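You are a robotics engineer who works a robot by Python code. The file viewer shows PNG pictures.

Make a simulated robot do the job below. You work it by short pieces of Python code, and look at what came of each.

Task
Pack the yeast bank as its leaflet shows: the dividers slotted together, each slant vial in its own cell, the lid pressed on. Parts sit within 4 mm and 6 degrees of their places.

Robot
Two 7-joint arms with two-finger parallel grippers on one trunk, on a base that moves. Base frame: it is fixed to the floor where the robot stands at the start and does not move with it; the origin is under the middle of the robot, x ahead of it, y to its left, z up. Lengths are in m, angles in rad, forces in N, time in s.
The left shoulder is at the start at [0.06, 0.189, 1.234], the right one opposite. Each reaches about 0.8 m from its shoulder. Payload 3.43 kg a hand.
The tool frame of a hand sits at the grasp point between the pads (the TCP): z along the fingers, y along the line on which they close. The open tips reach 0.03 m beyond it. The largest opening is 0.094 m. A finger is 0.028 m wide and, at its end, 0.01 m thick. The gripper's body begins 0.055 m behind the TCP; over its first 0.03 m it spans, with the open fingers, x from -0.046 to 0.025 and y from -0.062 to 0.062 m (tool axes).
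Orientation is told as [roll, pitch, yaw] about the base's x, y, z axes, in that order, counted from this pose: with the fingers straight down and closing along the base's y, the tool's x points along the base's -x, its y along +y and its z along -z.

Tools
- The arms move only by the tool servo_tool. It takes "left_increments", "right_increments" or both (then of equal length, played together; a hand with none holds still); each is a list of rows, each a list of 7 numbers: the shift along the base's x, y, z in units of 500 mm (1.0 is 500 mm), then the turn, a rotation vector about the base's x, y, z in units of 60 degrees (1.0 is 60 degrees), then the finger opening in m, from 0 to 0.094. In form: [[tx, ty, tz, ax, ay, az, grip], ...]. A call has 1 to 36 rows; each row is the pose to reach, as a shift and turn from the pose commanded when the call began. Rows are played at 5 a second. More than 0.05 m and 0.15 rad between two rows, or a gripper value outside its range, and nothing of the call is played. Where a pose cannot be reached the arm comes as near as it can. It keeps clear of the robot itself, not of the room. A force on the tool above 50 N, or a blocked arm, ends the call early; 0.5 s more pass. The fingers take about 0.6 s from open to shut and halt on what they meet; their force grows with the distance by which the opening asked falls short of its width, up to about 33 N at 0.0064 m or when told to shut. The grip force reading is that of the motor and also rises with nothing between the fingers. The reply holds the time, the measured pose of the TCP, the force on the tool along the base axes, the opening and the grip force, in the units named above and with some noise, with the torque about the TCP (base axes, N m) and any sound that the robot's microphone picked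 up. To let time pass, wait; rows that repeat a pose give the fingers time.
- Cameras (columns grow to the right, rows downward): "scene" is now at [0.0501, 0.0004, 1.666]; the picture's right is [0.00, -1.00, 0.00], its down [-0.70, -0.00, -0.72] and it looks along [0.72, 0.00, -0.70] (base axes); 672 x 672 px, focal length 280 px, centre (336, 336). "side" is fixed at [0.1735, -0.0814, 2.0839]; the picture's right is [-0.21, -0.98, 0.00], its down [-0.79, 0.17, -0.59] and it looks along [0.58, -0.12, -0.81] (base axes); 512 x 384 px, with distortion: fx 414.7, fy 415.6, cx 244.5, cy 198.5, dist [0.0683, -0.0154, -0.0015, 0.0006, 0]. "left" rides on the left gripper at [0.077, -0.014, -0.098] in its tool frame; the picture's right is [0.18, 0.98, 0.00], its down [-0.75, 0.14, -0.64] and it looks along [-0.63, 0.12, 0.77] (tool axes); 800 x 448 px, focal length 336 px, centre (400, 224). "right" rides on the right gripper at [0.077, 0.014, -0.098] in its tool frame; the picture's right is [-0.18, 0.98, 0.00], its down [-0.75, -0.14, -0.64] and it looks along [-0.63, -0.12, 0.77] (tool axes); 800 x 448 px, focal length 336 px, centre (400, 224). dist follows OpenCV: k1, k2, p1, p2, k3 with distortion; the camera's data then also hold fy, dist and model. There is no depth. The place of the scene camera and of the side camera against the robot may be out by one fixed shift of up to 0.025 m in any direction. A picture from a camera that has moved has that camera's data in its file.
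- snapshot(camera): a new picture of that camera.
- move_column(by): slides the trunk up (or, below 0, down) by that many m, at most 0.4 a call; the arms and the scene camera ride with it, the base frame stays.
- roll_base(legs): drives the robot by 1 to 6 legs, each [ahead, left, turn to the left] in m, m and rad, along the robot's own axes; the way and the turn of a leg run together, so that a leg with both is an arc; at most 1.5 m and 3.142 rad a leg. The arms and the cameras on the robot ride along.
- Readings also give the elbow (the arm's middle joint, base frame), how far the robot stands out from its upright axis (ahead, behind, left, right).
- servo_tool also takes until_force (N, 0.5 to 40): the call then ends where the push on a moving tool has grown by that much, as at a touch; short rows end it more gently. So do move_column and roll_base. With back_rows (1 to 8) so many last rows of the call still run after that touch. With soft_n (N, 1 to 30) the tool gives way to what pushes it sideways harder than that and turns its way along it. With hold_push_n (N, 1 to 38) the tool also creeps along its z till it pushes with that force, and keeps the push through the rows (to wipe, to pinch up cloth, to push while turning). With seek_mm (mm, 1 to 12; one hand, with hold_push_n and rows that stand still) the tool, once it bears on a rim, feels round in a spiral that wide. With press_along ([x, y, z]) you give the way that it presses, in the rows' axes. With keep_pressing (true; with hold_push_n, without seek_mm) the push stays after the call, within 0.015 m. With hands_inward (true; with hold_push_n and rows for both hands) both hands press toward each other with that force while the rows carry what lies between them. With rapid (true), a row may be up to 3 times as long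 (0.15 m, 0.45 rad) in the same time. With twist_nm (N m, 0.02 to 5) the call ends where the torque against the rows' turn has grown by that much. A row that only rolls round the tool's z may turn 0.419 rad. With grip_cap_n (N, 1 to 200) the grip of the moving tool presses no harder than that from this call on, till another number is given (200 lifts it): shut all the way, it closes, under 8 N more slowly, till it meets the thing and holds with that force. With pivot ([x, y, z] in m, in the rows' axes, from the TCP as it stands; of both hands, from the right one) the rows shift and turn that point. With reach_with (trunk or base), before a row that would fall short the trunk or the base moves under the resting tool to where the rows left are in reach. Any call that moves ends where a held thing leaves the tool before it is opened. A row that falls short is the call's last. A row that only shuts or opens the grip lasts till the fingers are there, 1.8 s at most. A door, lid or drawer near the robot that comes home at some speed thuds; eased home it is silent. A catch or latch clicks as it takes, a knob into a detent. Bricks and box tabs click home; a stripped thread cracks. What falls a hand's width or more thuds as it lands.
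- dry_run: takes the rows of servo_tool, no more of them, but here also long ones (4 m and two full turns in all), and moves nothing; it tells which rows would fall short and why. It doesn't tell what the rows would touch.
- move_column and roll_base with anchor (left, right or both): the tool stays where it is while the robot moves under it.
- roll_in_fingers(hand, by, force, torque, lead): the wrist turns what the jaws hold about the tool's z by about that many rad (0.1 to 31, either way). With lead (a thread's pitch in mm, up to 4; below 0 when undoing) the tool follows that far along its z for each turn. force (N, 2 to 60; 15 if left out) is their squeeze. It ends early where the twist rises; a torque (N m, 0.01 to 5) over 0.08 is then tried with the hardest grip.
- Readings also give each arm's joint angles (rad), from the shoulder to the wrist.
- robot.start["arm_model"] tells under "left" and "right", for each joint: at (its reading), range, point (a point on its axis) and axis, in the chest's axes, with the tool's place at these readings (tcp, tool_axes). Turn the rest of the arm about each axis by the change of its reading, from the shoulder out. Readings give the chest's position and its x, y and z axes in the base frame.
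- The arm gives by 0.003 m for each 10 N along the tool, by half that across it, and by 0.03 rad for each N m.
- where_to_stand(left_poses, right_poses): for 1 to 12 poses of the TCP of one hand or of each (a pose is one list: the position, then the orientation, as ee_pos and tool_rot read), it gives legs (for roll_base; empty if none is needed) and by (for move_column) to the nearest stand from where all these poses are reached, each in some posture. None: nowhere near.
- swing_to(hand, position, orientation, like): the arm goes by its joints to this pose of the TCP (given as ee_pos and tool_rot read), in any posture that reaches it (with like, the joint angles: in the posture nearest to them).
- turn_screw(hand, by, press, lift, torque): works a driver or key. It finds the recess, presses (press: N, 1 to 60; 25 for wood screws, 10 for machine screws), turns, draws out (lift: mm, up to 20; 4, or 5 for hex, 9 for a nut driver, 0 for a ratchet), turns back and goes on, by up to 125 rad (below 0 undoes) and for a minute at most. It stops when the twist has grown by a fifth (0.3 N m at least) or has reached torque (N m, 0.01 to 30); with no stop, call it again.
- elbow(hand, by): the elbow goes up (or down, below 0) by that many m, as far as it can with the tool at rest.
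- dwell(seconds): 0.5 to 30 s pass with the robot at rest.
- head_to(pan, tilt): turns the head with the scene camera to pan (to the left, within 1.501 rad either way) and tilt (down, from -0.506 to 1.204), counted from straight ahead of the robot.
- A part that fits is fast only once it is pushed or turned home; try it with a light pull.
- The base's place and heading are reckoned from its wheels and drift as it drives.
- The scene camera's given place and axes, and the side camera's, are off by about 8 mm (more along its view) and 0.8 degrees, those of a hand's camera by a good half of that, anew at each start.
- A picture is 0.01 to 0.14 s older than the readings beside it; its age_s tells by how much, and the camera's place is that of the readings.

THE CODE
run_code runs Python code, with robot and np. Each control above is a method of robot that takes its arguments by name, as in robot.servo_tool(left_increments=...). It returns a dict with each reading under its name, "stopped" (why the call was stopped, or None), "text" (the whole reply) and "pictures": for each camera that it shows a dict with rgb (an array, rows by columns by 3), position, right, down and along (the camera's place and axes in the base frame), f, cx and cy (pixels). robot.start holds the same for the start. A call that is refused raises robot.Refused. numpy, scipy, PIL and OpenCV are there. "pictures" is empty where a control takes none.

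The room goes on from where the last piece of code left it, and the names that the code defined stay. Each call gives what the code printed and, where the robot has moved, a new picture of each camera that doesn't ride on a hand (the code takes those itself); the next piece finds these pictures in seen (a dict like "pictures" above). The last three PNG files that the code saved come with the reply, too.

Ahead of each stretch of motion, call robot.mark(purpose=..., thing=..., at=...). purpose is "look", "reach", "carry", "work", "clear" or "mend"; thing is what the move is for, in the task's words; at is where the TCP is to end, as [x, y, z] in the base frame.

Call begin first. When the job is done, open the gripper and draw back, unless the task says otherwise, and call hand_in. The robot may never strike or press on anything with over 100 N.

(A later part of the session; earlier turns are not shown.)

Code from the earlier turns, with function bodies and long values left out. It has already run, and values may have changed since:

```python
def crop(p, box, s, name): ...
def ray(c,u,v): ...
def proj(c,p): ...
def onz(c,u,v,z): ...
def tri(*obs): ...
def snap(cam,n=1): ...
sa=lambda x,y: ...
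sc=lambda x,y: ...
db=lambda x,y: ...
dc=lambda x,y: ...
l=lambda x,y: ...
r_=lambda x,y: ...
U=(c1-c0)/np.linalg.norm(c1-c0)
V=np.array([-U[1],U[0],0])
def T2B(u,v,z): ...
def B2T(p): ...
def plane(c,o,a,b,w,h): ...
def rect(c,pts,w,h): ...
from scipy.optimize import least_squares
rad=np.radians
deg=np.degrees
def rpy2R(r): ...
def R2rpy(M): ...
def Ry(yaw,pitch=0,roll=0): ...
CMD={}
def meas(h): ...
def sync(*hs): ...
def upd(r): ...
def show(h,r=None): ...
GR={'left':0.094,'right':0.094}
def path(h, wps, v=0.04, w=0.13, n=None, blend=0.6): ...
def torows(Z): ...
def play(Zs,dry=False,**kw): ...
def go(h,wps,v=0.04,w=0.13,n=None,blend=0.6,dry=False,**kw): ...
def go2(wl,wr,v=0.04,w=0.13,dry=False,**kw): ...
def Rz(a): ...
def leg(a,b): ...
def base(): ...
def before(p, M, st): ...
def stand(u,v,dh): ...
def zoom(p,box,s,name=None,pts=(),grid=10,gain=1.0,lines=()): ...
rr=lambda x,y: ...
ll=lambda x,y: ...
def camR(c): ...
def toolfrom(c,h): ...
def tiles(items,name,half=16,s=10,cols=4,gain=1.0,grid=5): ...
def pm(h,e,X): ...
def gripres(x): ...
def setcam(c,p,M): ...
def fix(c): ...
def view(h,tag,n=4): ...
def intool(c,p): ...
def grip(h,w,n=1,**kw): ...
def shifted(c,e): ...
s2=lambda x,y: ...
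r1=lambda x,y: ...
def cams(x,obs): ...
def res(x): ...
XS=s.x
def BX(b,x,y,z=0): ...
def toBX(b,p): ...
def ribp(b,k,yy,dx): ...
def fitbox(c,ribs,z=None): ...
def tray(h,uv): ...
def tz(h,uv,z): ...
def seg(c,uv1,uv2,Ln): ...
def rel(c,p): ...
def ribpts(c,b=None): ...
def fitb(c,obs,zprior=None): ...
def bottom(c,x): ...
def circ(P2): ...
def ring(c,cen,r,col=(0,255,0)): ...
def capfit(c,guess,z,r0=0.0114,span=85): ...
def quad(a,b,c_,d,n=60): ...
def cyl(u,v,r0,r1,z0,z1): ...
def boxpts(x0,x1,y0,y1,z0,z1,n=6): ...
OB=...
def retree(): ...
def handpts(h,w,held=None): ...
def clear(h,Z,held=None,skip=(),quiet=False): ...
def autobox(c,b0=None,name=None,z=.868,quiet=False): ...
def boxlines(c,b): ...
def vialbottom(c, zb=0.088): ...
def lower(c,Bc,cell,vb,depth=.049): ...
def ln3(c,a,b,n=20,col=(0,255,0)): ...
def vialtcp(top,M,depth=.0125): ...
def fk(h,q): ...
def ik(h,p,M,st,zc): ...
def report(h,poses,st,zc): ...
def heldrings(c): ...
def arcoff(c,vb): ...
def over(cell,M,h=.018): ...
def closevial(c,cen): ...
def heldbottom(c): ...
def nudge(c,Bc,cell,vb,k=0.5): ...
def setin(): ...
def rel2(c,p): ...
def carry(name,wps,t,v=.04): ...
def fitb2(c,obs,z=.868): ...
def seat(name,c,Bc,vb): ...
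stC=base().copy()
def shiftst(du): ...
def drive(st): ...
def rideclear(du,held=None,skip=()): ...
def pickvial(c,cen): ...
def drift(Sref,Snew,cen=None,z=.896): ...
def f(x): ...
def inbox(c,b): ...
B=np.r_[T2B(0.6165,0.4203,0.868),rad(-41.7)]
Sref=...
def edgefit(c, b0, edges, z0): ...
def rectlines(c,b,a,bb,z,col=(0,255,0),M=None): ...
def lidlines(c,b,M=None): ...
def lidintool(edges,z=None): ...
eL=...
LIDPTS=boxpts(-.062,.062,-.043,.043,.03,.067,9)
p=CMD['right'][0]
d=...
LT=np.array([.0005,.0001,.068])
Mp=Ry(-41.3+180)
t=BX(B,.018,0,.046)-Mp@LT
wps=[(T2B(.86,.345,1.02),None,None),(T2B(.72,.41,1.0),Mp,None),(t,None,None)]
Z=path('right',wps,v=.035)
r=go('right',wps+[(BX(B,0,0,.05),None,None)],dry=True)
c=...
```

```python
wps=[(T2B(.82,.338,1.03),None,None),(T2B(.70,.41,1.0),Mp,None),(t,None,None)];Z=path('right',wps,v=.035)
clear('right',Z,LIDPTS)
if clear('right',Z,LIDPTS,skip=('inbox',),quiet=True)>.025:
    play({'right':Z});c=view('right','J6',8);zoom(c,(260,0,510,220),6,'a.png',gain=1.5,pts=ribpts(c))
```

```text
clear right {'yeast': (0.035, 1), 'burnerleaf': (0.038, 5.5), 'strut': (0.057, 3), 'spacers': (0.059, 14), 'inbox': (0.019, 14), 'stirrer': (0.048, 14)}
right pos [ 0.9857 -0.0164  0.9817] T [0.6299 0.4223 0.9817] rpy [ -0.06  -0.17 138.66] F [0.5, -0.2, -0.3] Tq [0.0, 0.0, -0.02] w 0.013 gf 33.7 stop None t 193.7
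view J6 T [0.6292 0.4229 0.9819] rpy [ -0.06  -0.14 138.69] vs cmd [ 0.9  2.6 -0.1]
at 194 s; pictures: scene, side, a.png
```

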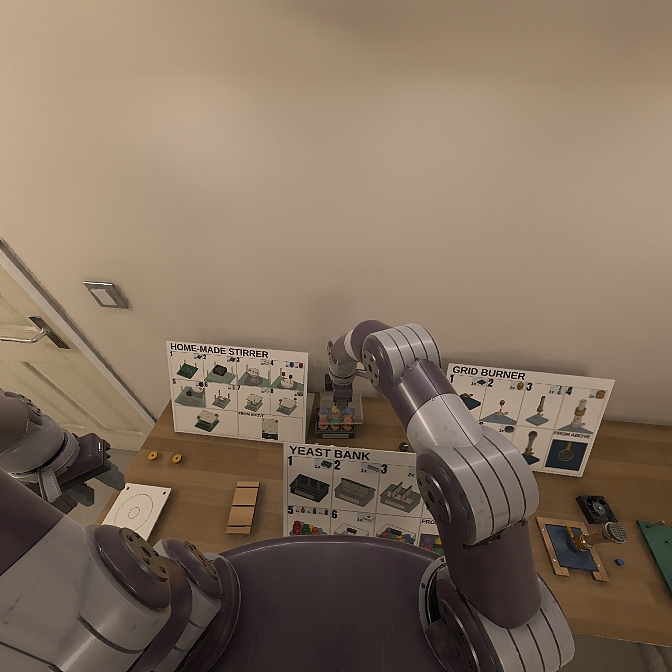

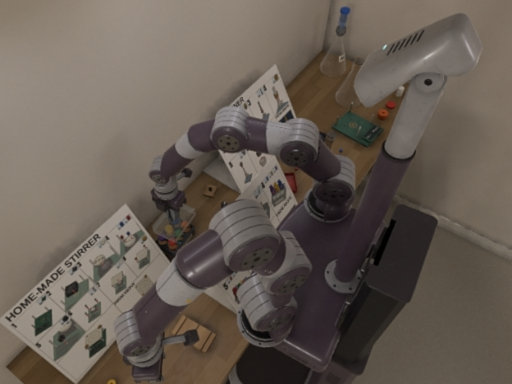

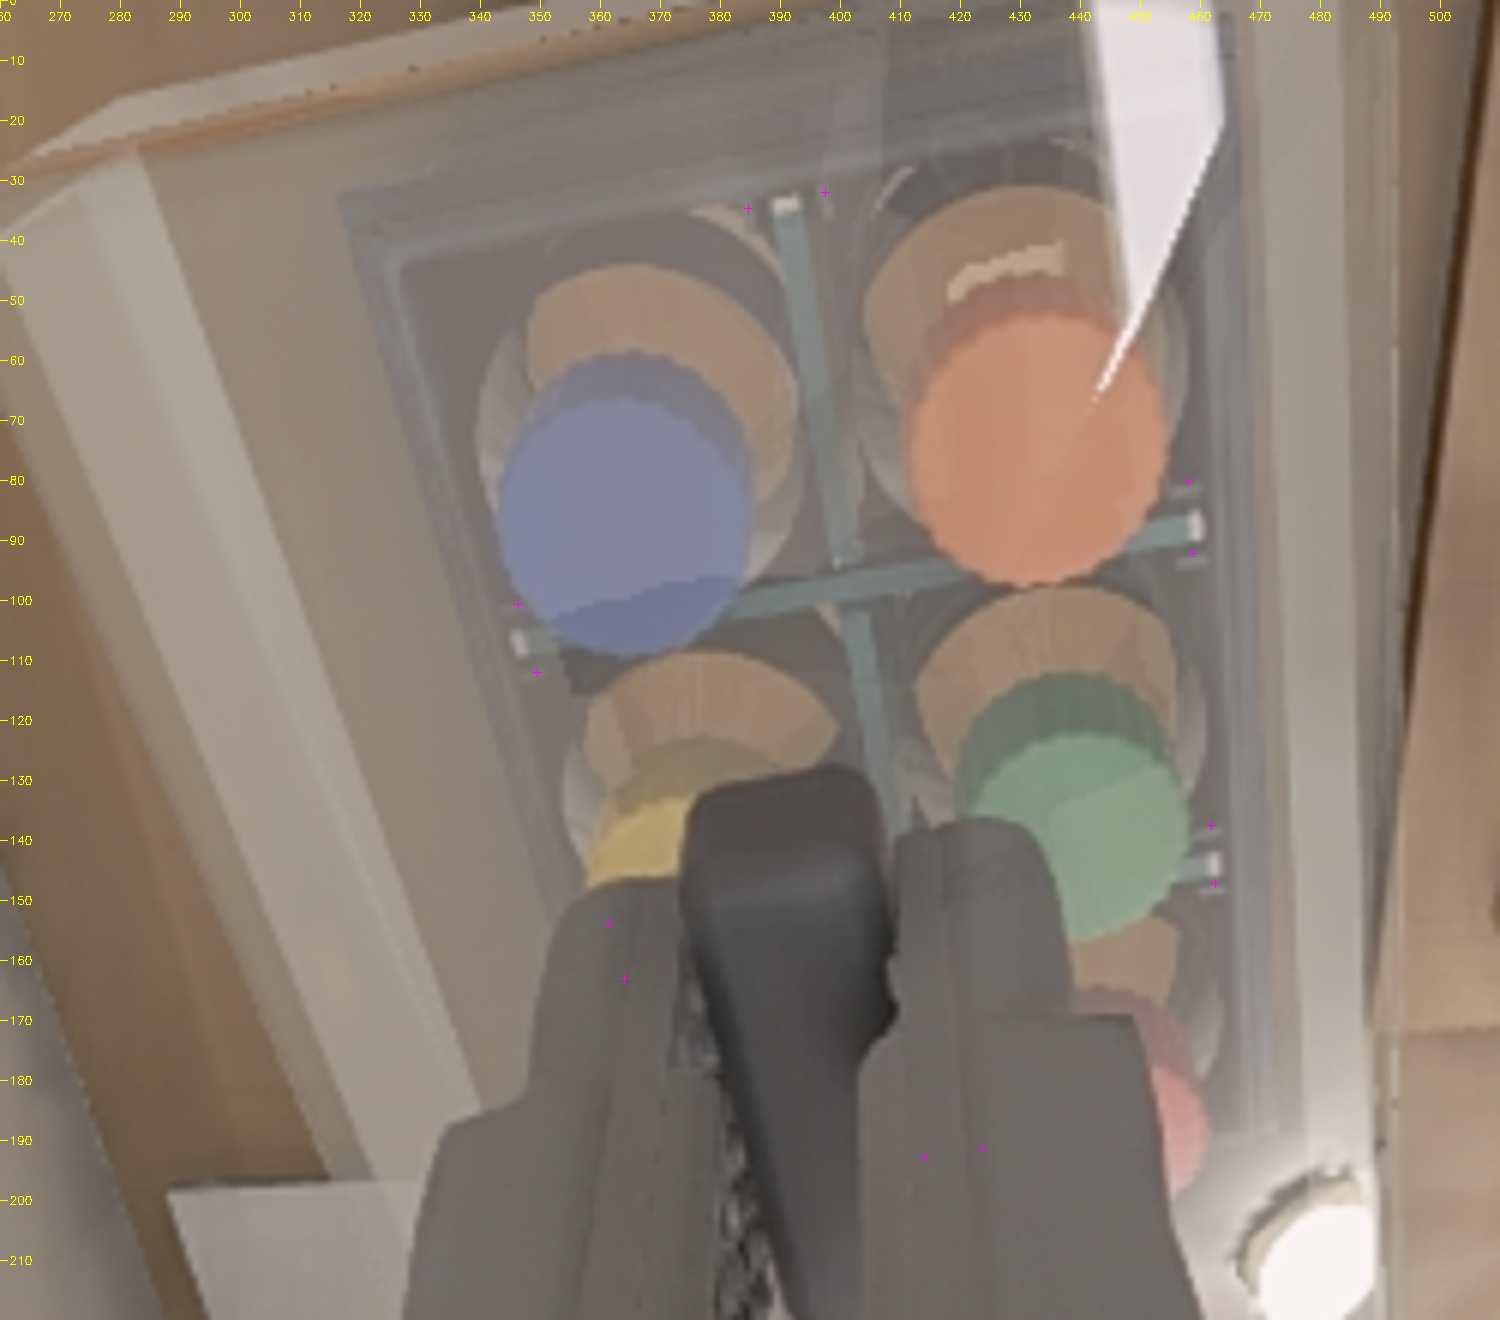

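```python
obs=[((22.9,-35.5),(457.3,81.7)),((15.5,-35.5),(458.6,93.4)),((-15.5,-35.5),(461.5,138.8)),((-22.9,-35.5),(462.2,148.3)),((22.9,35.5),(345.7,101.6)),((55.1,-3.7),(397.7,33.3)),((56.5,37.2),(326.8,44.3)),((62.25,42.8,-5.8),(316.2,33)),((-62.25,-42.8,-5.8),(473,188.5))]
Bz=fitb(c,obs);Bc=fitb2(c,obs)
def lidpos(c): return c['p']+c['M']@LT
e=c['p']-CMD['right'][0];dy=Bc[3]+np.pi-(R2rpy(c['M'])[2]+rad(.15));print(deg(dy))
Mp=Rz(dy)@CMD['right'][1];t=BX(Bc,0,0,.005)-c['M']@LT-.6*e
r=go('right',[(t+[0,0,.036],Mp,None),(t,None,None)],v=.009,blend=.4,until_force=5)
c=view('right','J7',8);print(toBX(Bc,lidpos(c))*1e3);zoom(c,(260,0,510,220),6,'a.png',gain=1.5,pts=ribpts(c,Bc))
```

```text
box [0.6126 0.4192 0.8686] -41.99 res 0.45
box [0.6124 0.4192 0.868 ] -41.94 res [ 0.3 -0.3 -0.2  0.1 -0.3 -0.2 -0.3 -0.1  0.3 -0.1 -0.4 -0.   0.3  0.2
  0.2  0.2  0.  -0.3 -0.5]
-0.7826166310791617
right pos [ 0.9715 -0.0056  0.9405] T [0.6123 0.4194 0.9405] rpy [ -0.06  -0.11 138.2 ] F [0.3, -0.3, -0.6] Tq [0.0, 0.0, -0.02] w 0.013 gf 32.9 stop None t 196.4
view J7 T [0.613  0.4203 0.941 ] rpy [ -0.06  -0.1  138.2 ] vs cmd [ 2.   1.7 -0.1]
[1.0234 1.0253 4.9692]
at 196 s; pictures: scene, side, a.png
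```

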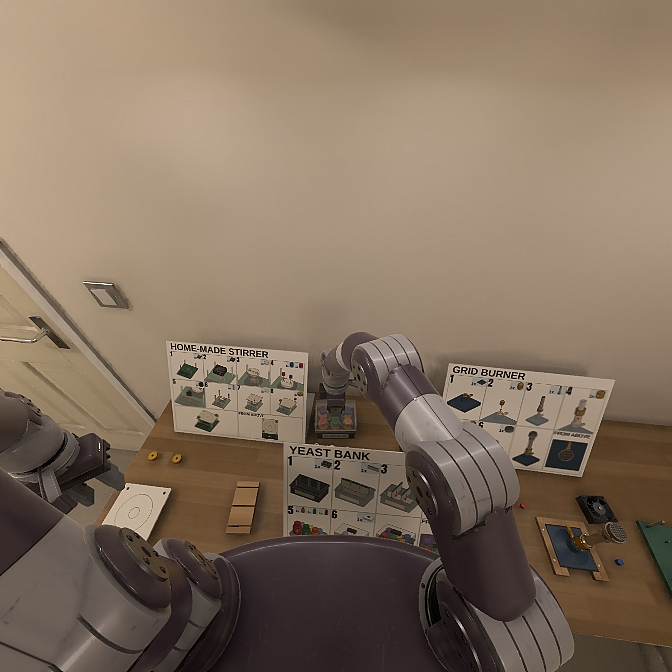

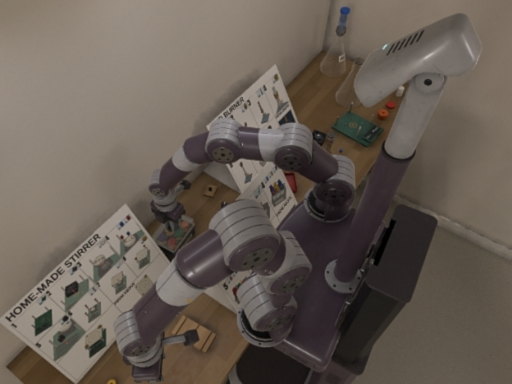

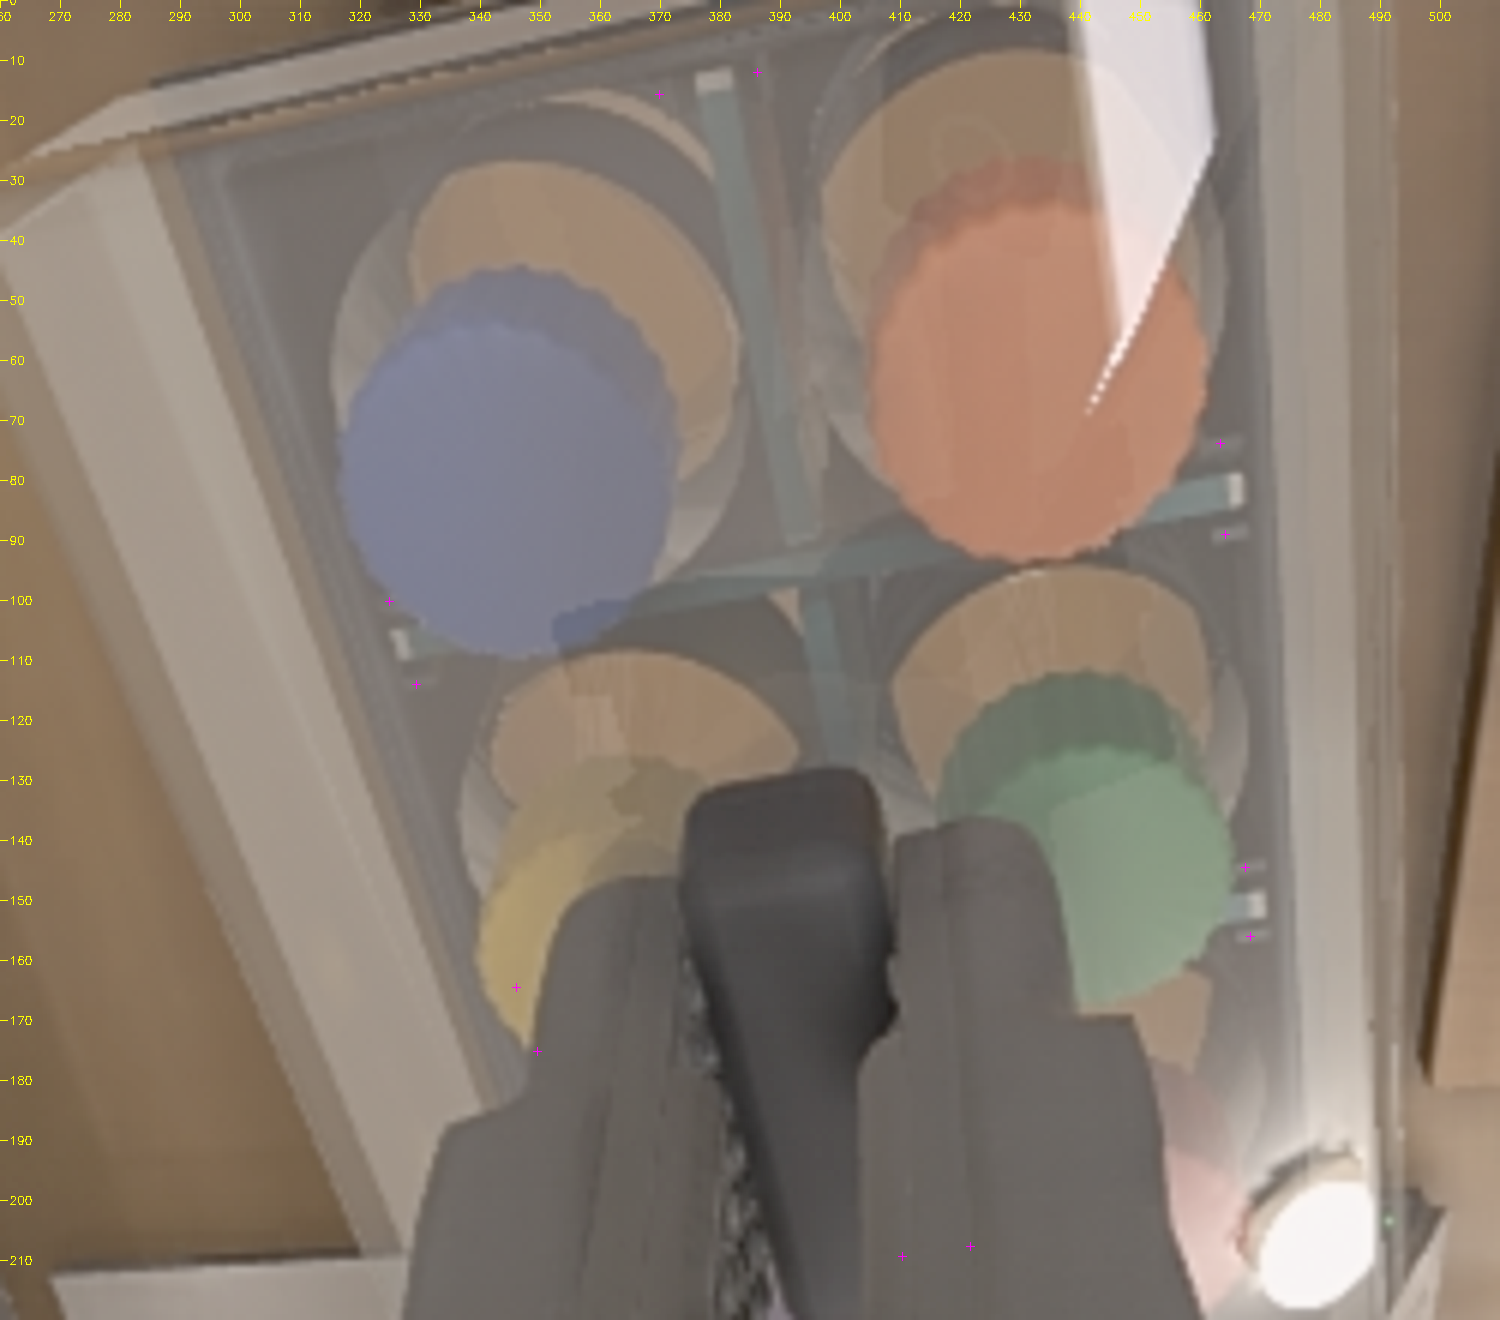

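```python
obs=[((22.9,-35.5),(463.7,74)),((15.5,-35.5),(464.8,89)),((-15.5,-35.5),(468,144.4)),((-22.9,-35.5),(468.8,155.8)),((15.5,35.5),(329.6,113.8)),((56.5,37.2),(297.7,28.2))]
Bc=fitb2(c,obs);o=toBX(Bc,lidpos(c));print(o*1e3,deg(Bc[3]+np.pi-R2rpy(c['M'])[2]))
d=Rz(Bc[3])@[-o[0],-o[1],0]*.85
Z=np.zeros((9,7));Z[:,:2]=d[:2];Z[:,2]=[-.001,-.002,-.0035,-.005,-.0065,-.008,-.0095,-.011,-.0125];Z[:,5]=rad(-.2)
r=play({'right':Z},until_force=8);print(r['text'][-600:])
c=view('right','J8',8);print(toBX(Bc,lidpos(c))*1e3);zoom(c,(260,0,510,220),6,'a.png',gain=1.5,pts=ribpts(c,Bc))
```

```text
box [0.6124 0.419  0.868 ] -41.83 res [-0.  -0.3 -0.2 -0.1  0.1  0.  -0.   0.2  0.3  0.4 -0.1 -0.1 -0.3]
[1.059  1.2256 4.9692] -0.0355940136329062
right pos [ 0.9711 -0.0085  0.9341] T [0.6141 0.4171 0.9341] rpy [  0.     0.   137.68] F [2.0, 0.0, 0.4] Tq [0.05, 0.0, -0.02] w 0.013 gf 33.4 stop stopped in row 8 (right hand): the force on the tool changed by as much as was asked; the commanded pose now lies on the row's line, as far along as the tool got t 198.6
0.846, 0.517, 1.134, 0.0, 0.641, -1.178]
right_elbow: [0.9053, -0.1887, 1.3374]
right joints allow a turn about the tool's z of: [4.189, -1.745]
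trunk travel left (down, up): [-0.805, 0.185]
robot x, y, heading: [0.632, -0.3678, 0.828]
stands out: [0.549, 0.25, 0.455, 0.273]
chest position: [0.6316, -0.3669, 1.2333]
chest axes: [[0.6764, 0.7365, -0.0013], [-0.7365, 0.6764, -0.001], [0.0002, 0.0016, 1.0]]
head pan, tilt: [0.003, 0.768]
stopped in row 8 (right hand): the force on the tool changed by as much as was asked; the commanded pose now lies on the row's line, as far along as the tool got
view J8 T [0.6129 0.4179 0.9345] rpy [ -0.02  -0.03 137.69] vs cmd [-0.3  1.4  0.4]
[ 0.816  -1.2375 -1.5098]
at 199 s; pictures: scene, side, a.png
```

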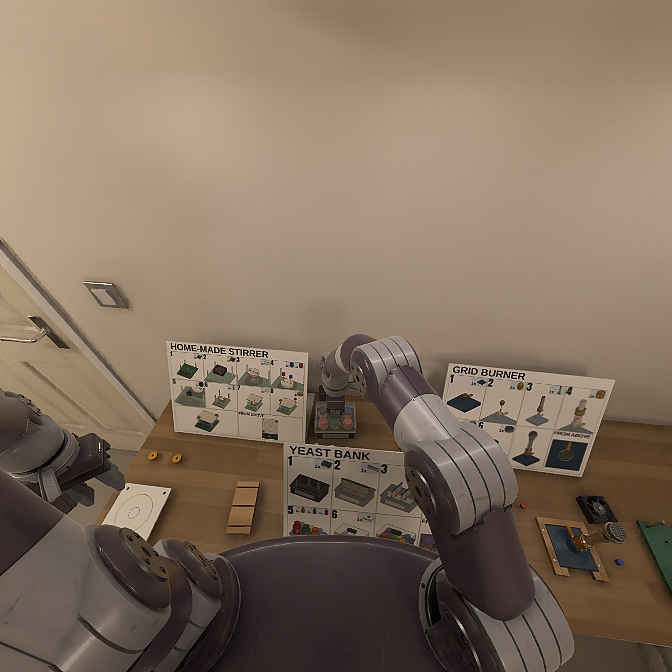

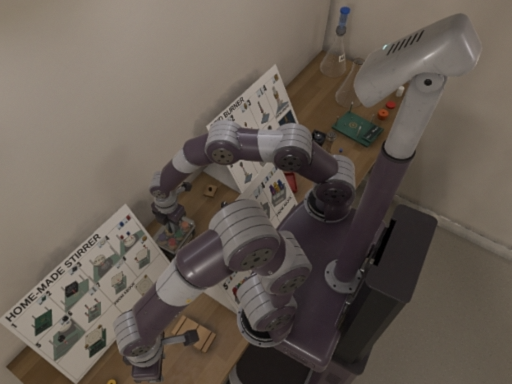

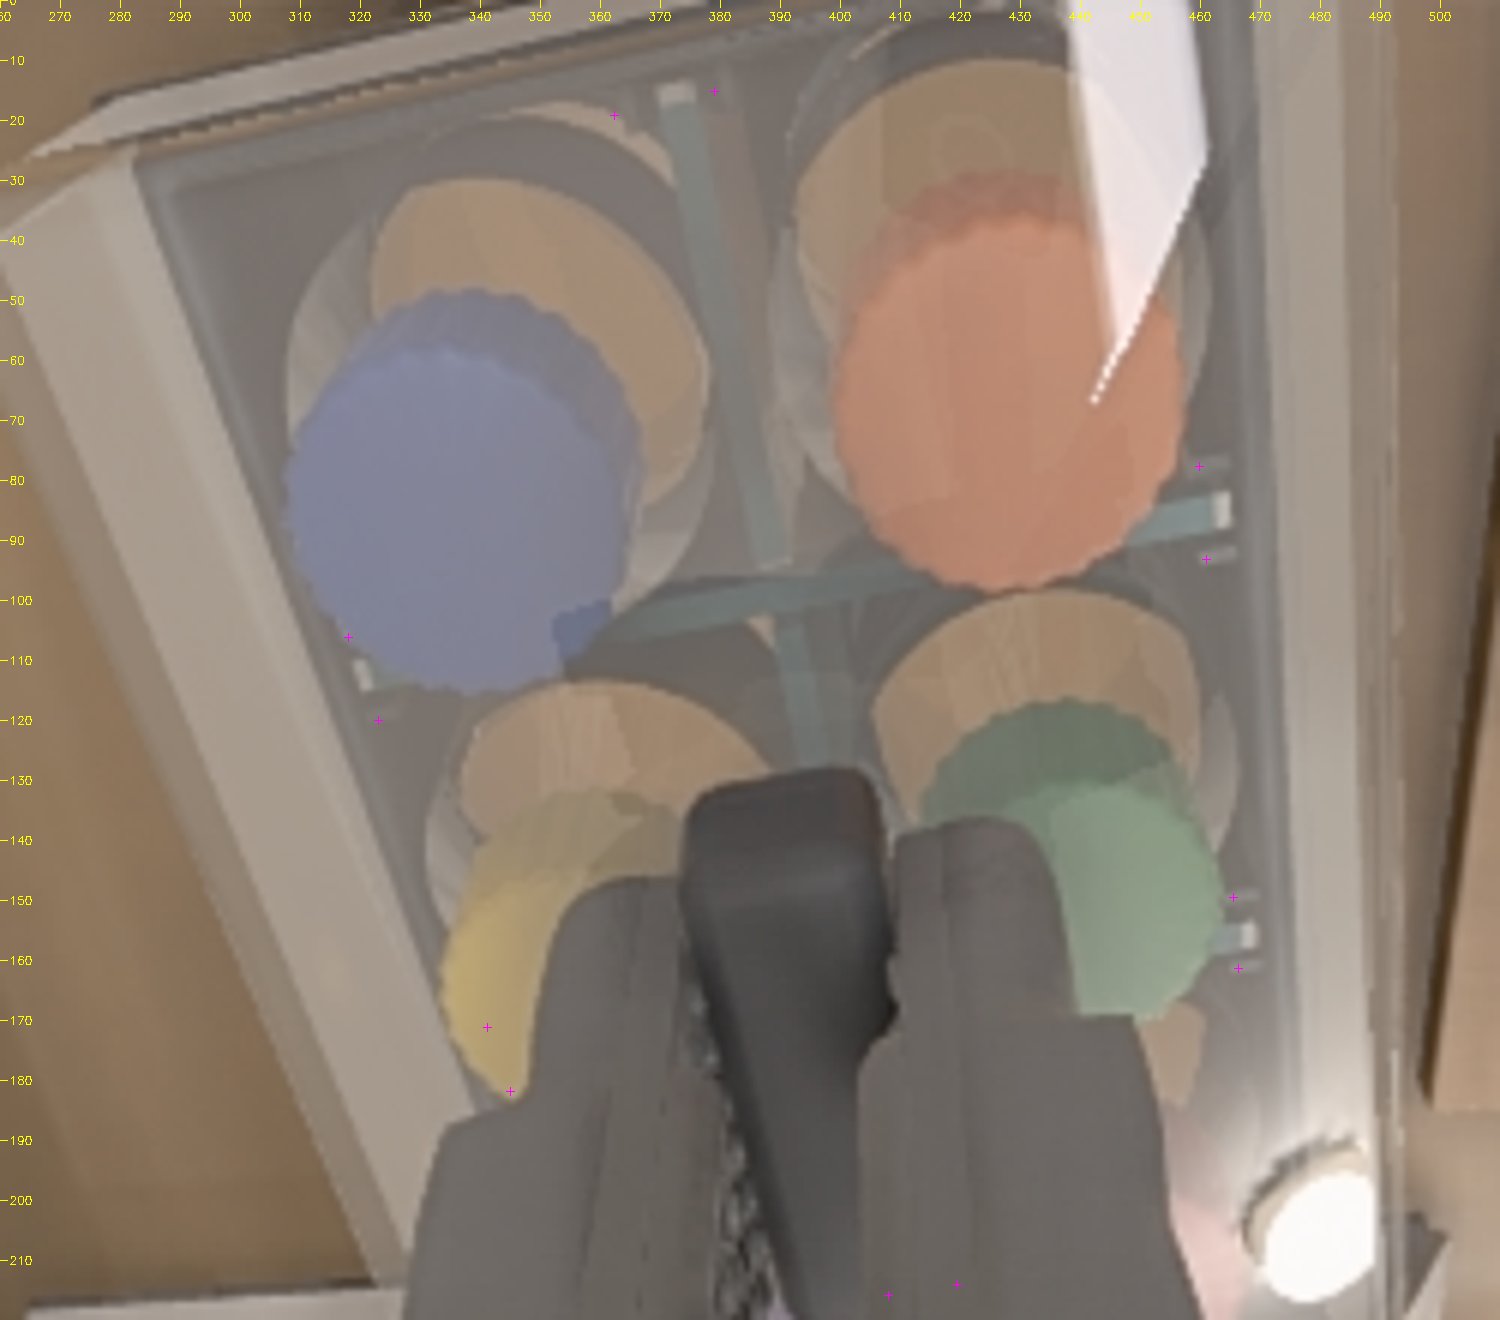

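```python
J8=c
obs=[((22.9,-35.5),(461.6,77)),((15.5,-35.5),(462.9,92.5)),((-15.5,-35.5),(466.8,149.1)),((-22.9,-35.5),(467.7,160.8)),((15.5,35.5),(324,118.8)),((56.5,37.2),(289.6,31)),((55.1,3.7),(364.7,18.3)),((55.1,-3.7),(381.2,14.3))]
Bz=fitb(c,obs);print(toBX(Bz,lidpos(c))*1e3,deg(Bz[3]+np.pi-R2rpy(c['M'])[2]))
Bc=fitb2(c,obs);print(toBX(Bc,lidpos(c))*1e3,deg(Bc[3]+np.pi-R2rpy(c['M'])[2]))
def stretch(c):
    d=dict(c);f=c['rgb'].astype(float);d['rgb']=np.clip((f-60)*3,0,255).astype(np.uint8);return d
cs_=stretch(c)
zoom(cs_,(265,0,395,130),8,'a.png',lines=rectlines(c,Bz,.0565,.0372,0,(255,0,255)))
zoom(cs_,(440,0,510,240),6,'b.png',lines=rectlines(c,Bz,.0565,.0372,0,(255,0,255)))
Sa=snap('scene',8);zoom(Sa,(305,385,370,450),12,'c.png',gain=1.4)
```

```text
box [0.6127 0.4183 0.8678] -42.07 res 0.36
[ 0.5832 -0.4894 -1.356 ] 0.2462905179913913
box [0.6128 0.4183 0.868 ] -42.0 res [ 0.1 -0.  -0.1  0.   0.1  0.   0.1  0.1  0.3  0.4  0.   0.2 -0.3 -0.3
 -0.  -0.2 -0.6]
[ 0.55   -0.452  -1.5098] 0.3122061073555025
at 199 s; pictures: a.png, b.png, c.png
```

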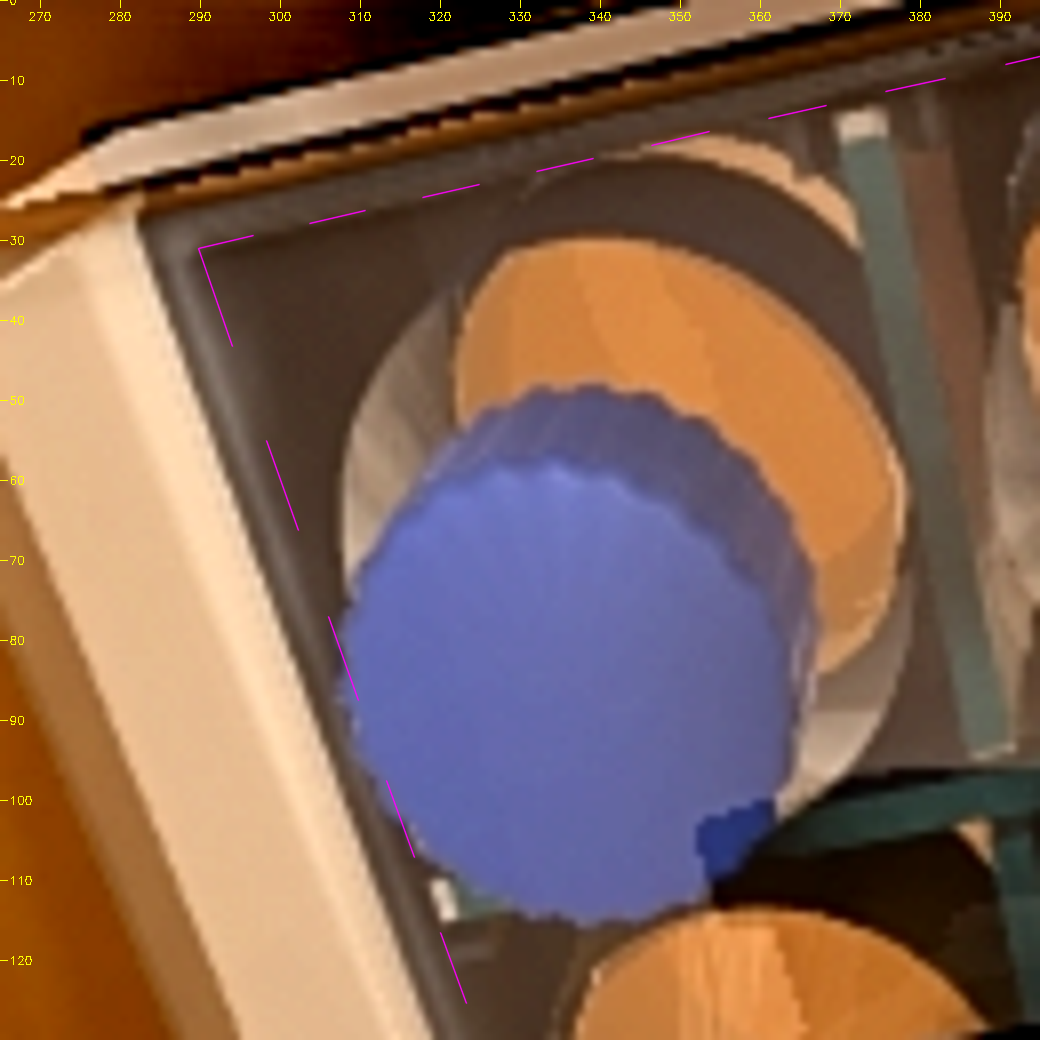

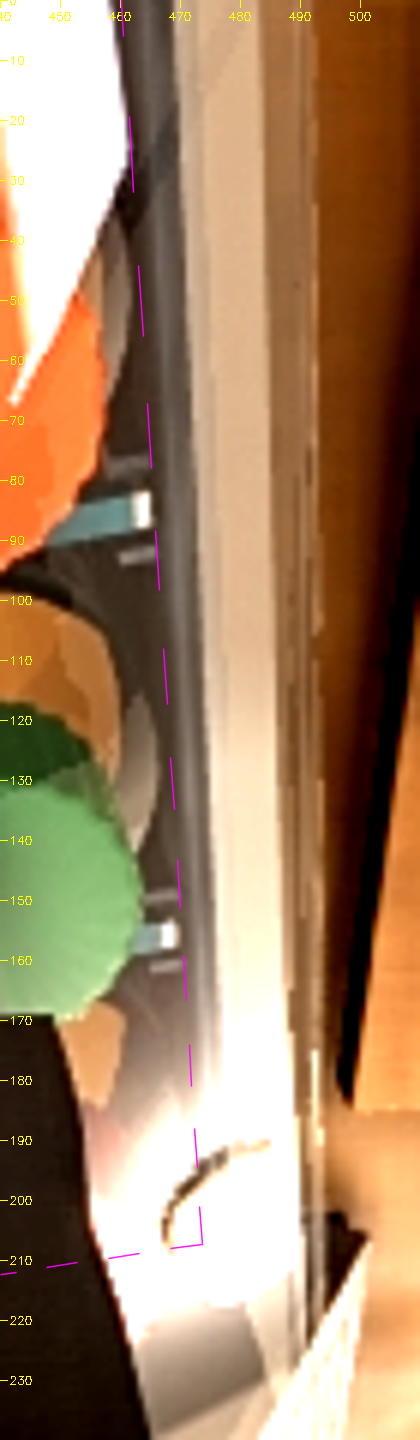

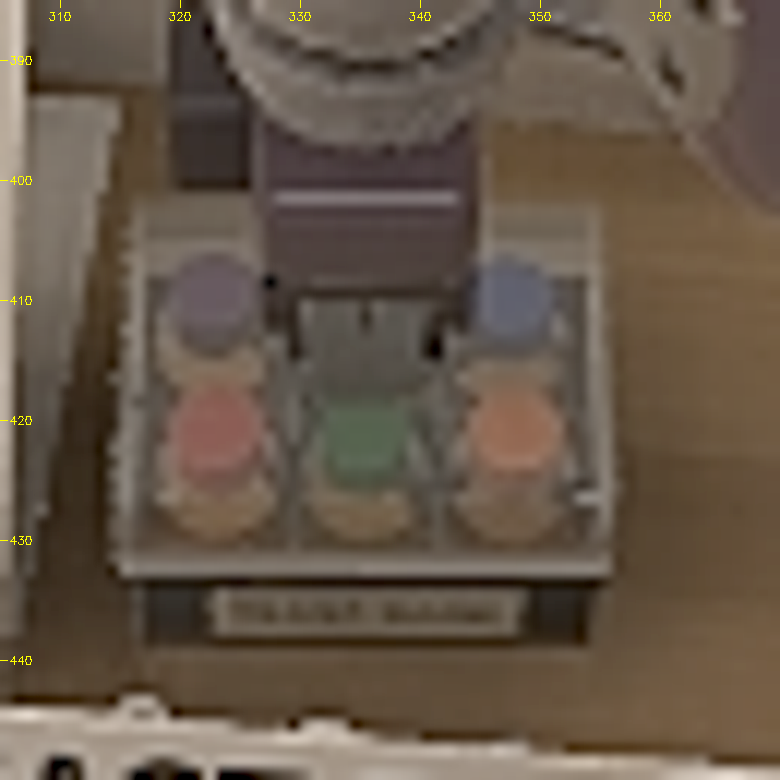

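```python
robot.mark(purpose='work',thing='lid',at=[*map(float,CMD['right'][0][:2]),0.930])
d=Rz(Bc[3])@[0,.0003,0]
Z=np.zeros((12,7));Z[:,:2]=d[:2];Z[:,2]=np.r_[np.linspace(-.0014,-.014,10),-.014,-.014];Z[:,5]=rad(.15)
r=play({'right':Z},until_force=28);print(r['text'])
c=view('right','J9',8);print(toBX(Bc,lidpos(c))*1e3);zoom(c,(260,0,510,220),6,'a.png',gain=1.5,pts=ribpts(c,Bc))
```

```text
right pos [ 0.9721 -0.0063  0.9334] T [0.6132 0.4193 0.9334] rpy [  0.11   0.   137.68] F [-0.1, -4.0, 1.5] Tq [0.04, -0.06, 0.02] w 0.013 gf 33.2 stop stopped in row 11 (right hand): the force on the tool changed by as much as was asked; the commanded pose now lies on the row's line, as far along as the tool got t 201.4
heard: snap
time_s: 201.4
left_ee_pos: [0.4812, 0.0583, 1.1518]
left_tool_rot: [-0.001, 0.001, 1.385]
left_contact_force: [-0.2, 0.0, 0.5]
left_torque: [0.0, 0.0, 0.02]
left_gripper_width: 0.0353
left_finger_force: 0.0
left_joint angles: [0.942, -0.122, 0.368, 2.161, -0.002, 0.737, -0.386]
left_elbow: [0.5212, -0.1441, 1.5348]
right_ee_pos: [0.9721, -0.0063, 0.9334]
right_tool_rot: [0.002, 0.0, 2.403]
right_contact_force: [-0.1, -4.0, 1.5]
right_torque: [0.04, -0.06, 0.02]
right_gripper_width: 0.013
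right_finger_force: 33.2
right_joint angles: [-0.396, 0.86, 0.51, 1.124, 0.002, 0.651, -1.182]
right_elbow: [0.9058, -0.1872, 1.3353]
right joints allow a turn about the tool's z of: [4.189, -1.745]
trunk travel left (down, up): [-0.805, 0.185]
robot x, y, heading: [0.632, -0.3678, 0.828]
stands out: [0.55, 0.25, 0.455, 0.274]
chest position: [0.6307, -0.3681, 1.232]
chest axes: [[0.6764, 0.7366, -0.0002], [-0.7366, 0.6764, -0.0005], [-0.0002, 0.0005, 1.0]]
head pan, tilt: [0.003, 0.768]
heard: snap
stopped in row 11 (right hand): the force on the tool changed by as much as was asked; the commanded pose now lies on the row's line, as far along as the tool got
view J9 T [0.6124 0.4193 0.9335] rpy [  0.1   -0.04 137.72] vs cmd [-0.6  0.5  0.1]
[ 0.1902  0.7968 -2.5059]
at 201 s; pictures: scene, side, a.png
```

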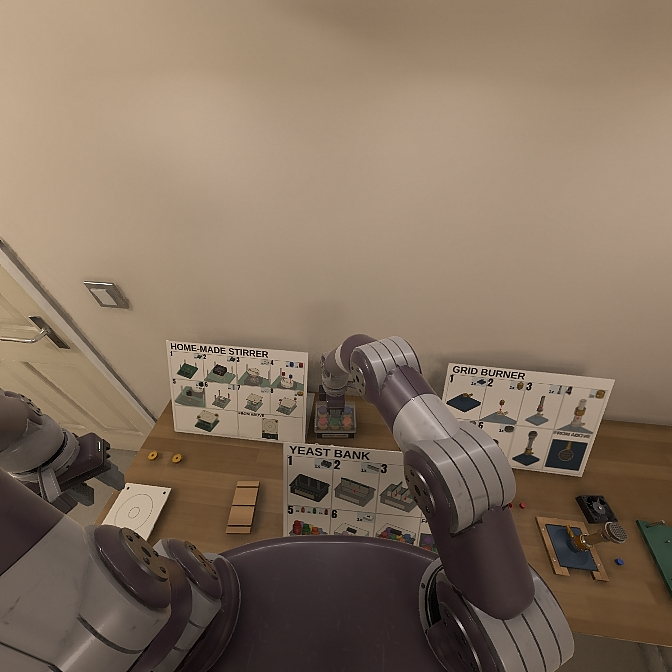

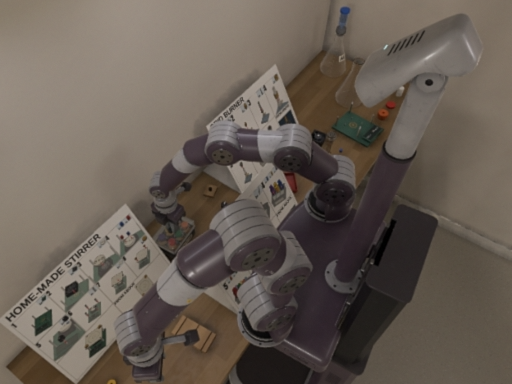

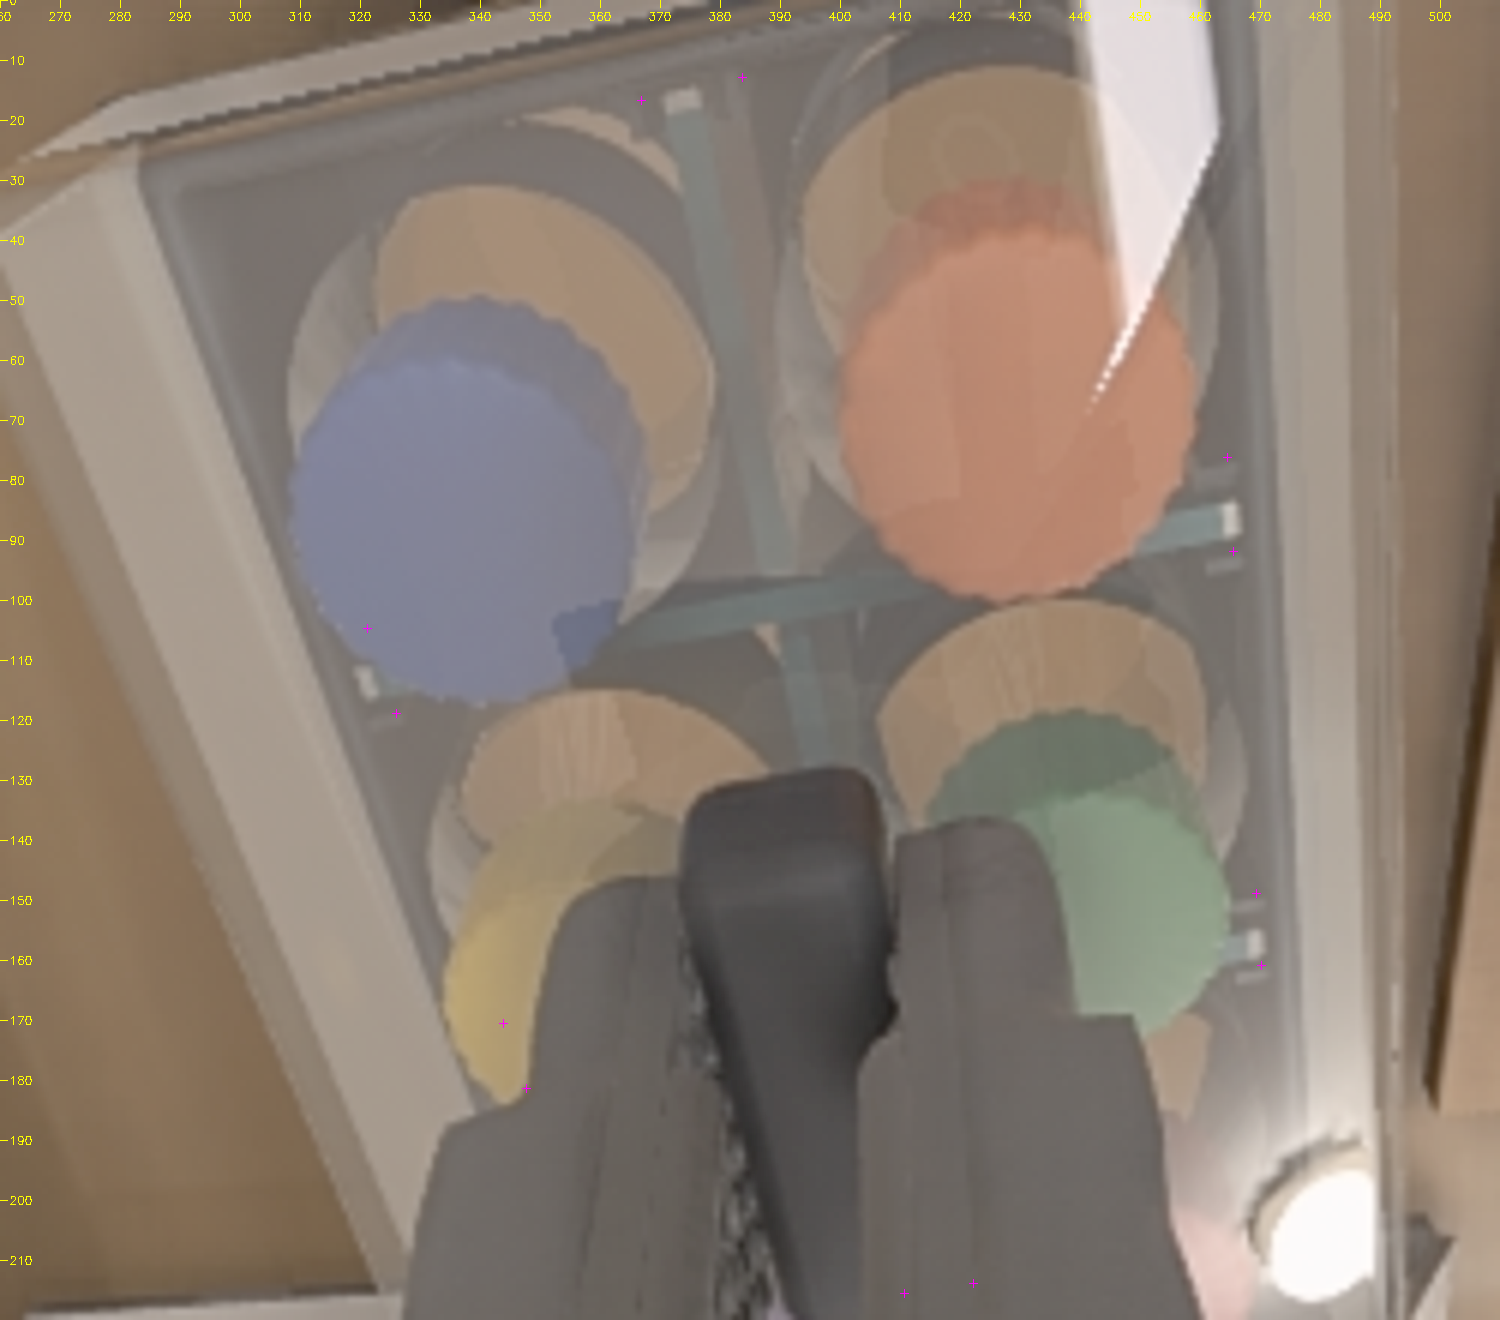

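```python
import inspect
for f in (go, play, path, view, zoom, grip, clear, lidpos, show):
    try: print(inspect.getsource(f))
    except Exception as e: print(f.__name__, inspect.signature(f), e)
print(CMD['right'], GR)
c=view('right','J10',3)
from PIL import Image
Image.fromarray(np.clip(c['rgb'],0,255).astype(np.uint8)).resize((1600,896)).save('a.png')
s=snap('scene',3)
zoom(s,(270,350,410,480),7,'b.png')
```

```text
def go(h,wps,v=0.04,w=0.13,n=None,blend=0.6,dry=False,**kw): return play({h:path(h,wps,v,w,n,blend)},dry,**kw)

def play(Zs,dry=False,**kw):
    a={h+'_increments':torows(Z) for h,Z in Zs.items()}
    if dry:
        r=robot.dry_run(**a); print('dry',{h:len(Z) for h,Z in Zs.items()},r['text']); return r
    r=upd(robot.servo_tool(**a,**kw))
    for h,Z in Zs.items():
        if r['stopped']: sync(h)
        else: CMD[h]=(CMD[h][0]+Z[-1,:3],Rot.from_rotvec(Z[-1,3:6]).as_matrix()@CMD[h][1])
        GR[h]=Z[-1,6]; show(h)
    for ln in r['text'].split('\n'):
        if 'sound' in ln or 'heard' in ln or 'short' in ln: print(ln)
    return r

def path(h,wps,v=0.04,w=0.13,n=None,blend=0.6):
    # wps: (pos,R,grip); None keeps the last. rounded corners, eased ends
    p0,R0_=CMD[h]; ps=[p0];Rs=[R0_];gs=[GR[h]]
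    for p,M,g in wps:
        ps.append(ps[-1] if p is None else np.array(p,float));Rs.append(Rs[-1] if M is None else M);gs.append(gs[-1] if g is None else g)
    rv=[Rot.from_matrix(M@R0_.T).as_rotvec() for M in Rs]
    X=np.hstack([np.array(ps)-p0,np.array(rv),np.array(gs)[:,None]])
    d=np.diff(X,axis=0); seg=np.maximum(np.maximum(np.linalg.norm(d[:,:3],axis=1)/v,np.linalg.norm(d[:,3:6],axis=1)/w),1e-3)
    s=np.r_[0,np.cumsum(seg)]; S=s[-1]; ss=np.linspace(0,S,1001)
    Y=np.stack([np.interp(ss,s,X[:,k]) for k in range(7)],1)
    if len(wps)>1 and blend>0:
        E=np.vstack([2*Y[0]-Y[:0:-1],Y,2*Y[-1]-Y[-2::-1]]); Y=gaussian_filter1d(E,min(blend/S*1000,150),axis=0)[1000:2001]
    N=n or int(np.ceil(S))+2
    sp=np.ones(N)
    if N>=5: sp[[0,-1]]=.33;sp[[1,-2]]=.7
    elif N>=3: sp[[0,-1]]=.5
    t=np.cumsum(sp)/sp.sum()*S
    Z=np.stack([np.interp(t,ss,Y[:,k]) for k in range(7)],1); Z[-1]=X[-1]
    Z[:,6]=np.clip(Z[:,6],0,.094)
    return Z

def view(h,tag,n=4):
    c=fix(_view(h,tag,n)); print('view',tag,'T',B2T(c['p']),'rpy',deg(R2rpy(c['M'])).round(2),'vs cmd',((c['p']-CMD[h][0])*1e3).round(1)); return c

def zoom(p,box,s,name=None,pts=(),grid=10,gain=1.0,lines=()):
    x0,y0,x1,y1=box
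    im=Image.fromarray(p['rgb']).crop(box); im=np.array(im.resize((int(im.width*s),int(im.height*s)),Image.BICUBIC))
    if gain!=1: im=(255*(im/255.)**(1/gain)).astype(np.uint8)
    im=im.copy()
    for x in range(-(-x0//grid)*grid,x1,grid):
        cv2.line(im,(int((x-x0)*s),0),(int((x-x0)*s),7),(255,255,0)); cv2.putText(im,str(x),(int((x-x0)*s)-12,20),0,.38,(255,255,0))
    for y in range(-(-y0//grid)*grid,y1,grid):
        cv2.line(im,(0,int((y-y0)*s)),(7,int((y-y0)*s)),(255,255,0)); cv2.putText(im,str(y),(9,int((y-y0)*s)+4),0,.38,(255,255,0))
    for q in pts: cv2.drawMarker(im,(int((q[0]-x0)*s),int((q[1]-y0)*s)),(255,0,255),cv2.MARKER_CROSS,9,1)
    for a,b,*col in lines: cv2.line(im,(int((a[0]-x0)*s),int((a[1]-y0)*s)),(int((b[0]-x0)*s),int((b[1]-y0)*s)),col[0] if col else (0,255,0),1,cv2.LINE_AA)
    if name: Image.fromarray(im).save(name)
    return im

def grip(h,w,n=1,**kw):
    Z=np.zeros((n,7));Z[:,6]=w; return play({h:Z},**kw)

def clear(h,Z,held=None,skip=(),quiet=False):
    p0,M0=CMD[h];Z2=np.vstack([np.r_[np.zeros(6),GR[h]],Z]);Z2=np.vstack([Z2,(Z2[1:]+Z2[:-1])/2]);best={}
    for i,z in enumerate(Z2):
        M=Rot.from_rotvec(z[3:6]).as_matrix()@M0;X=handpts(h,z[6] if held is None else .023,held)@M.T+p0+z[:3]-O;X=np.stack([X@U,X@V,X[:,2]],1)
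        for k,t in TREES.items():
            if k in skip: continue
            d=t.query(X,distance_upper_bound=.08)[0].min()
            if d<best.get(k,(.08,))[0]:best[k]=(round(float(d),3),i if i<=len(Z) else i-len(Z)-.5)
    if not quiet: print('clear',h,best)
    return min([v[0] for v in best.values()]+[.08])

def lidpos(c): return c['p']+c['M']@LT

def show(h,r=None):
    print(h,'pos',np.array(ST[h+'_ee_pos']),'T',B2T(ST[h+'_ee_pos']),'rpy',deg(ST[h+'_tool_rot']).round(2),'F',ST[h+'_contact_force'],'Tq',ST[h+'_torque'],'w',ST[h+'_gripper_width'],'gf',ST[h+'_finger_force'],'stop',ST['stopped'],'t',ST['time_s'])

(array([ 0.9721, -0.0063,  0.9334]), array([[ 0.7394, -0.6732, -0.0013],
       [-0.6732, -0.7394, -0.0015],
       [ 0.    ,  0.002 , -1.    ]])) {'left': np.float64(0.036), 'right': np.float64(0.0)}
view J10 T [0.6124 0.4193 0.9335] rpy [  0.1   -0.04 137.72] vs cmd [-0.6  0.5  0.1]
at 201 s; pictures: a.png, b.png
```

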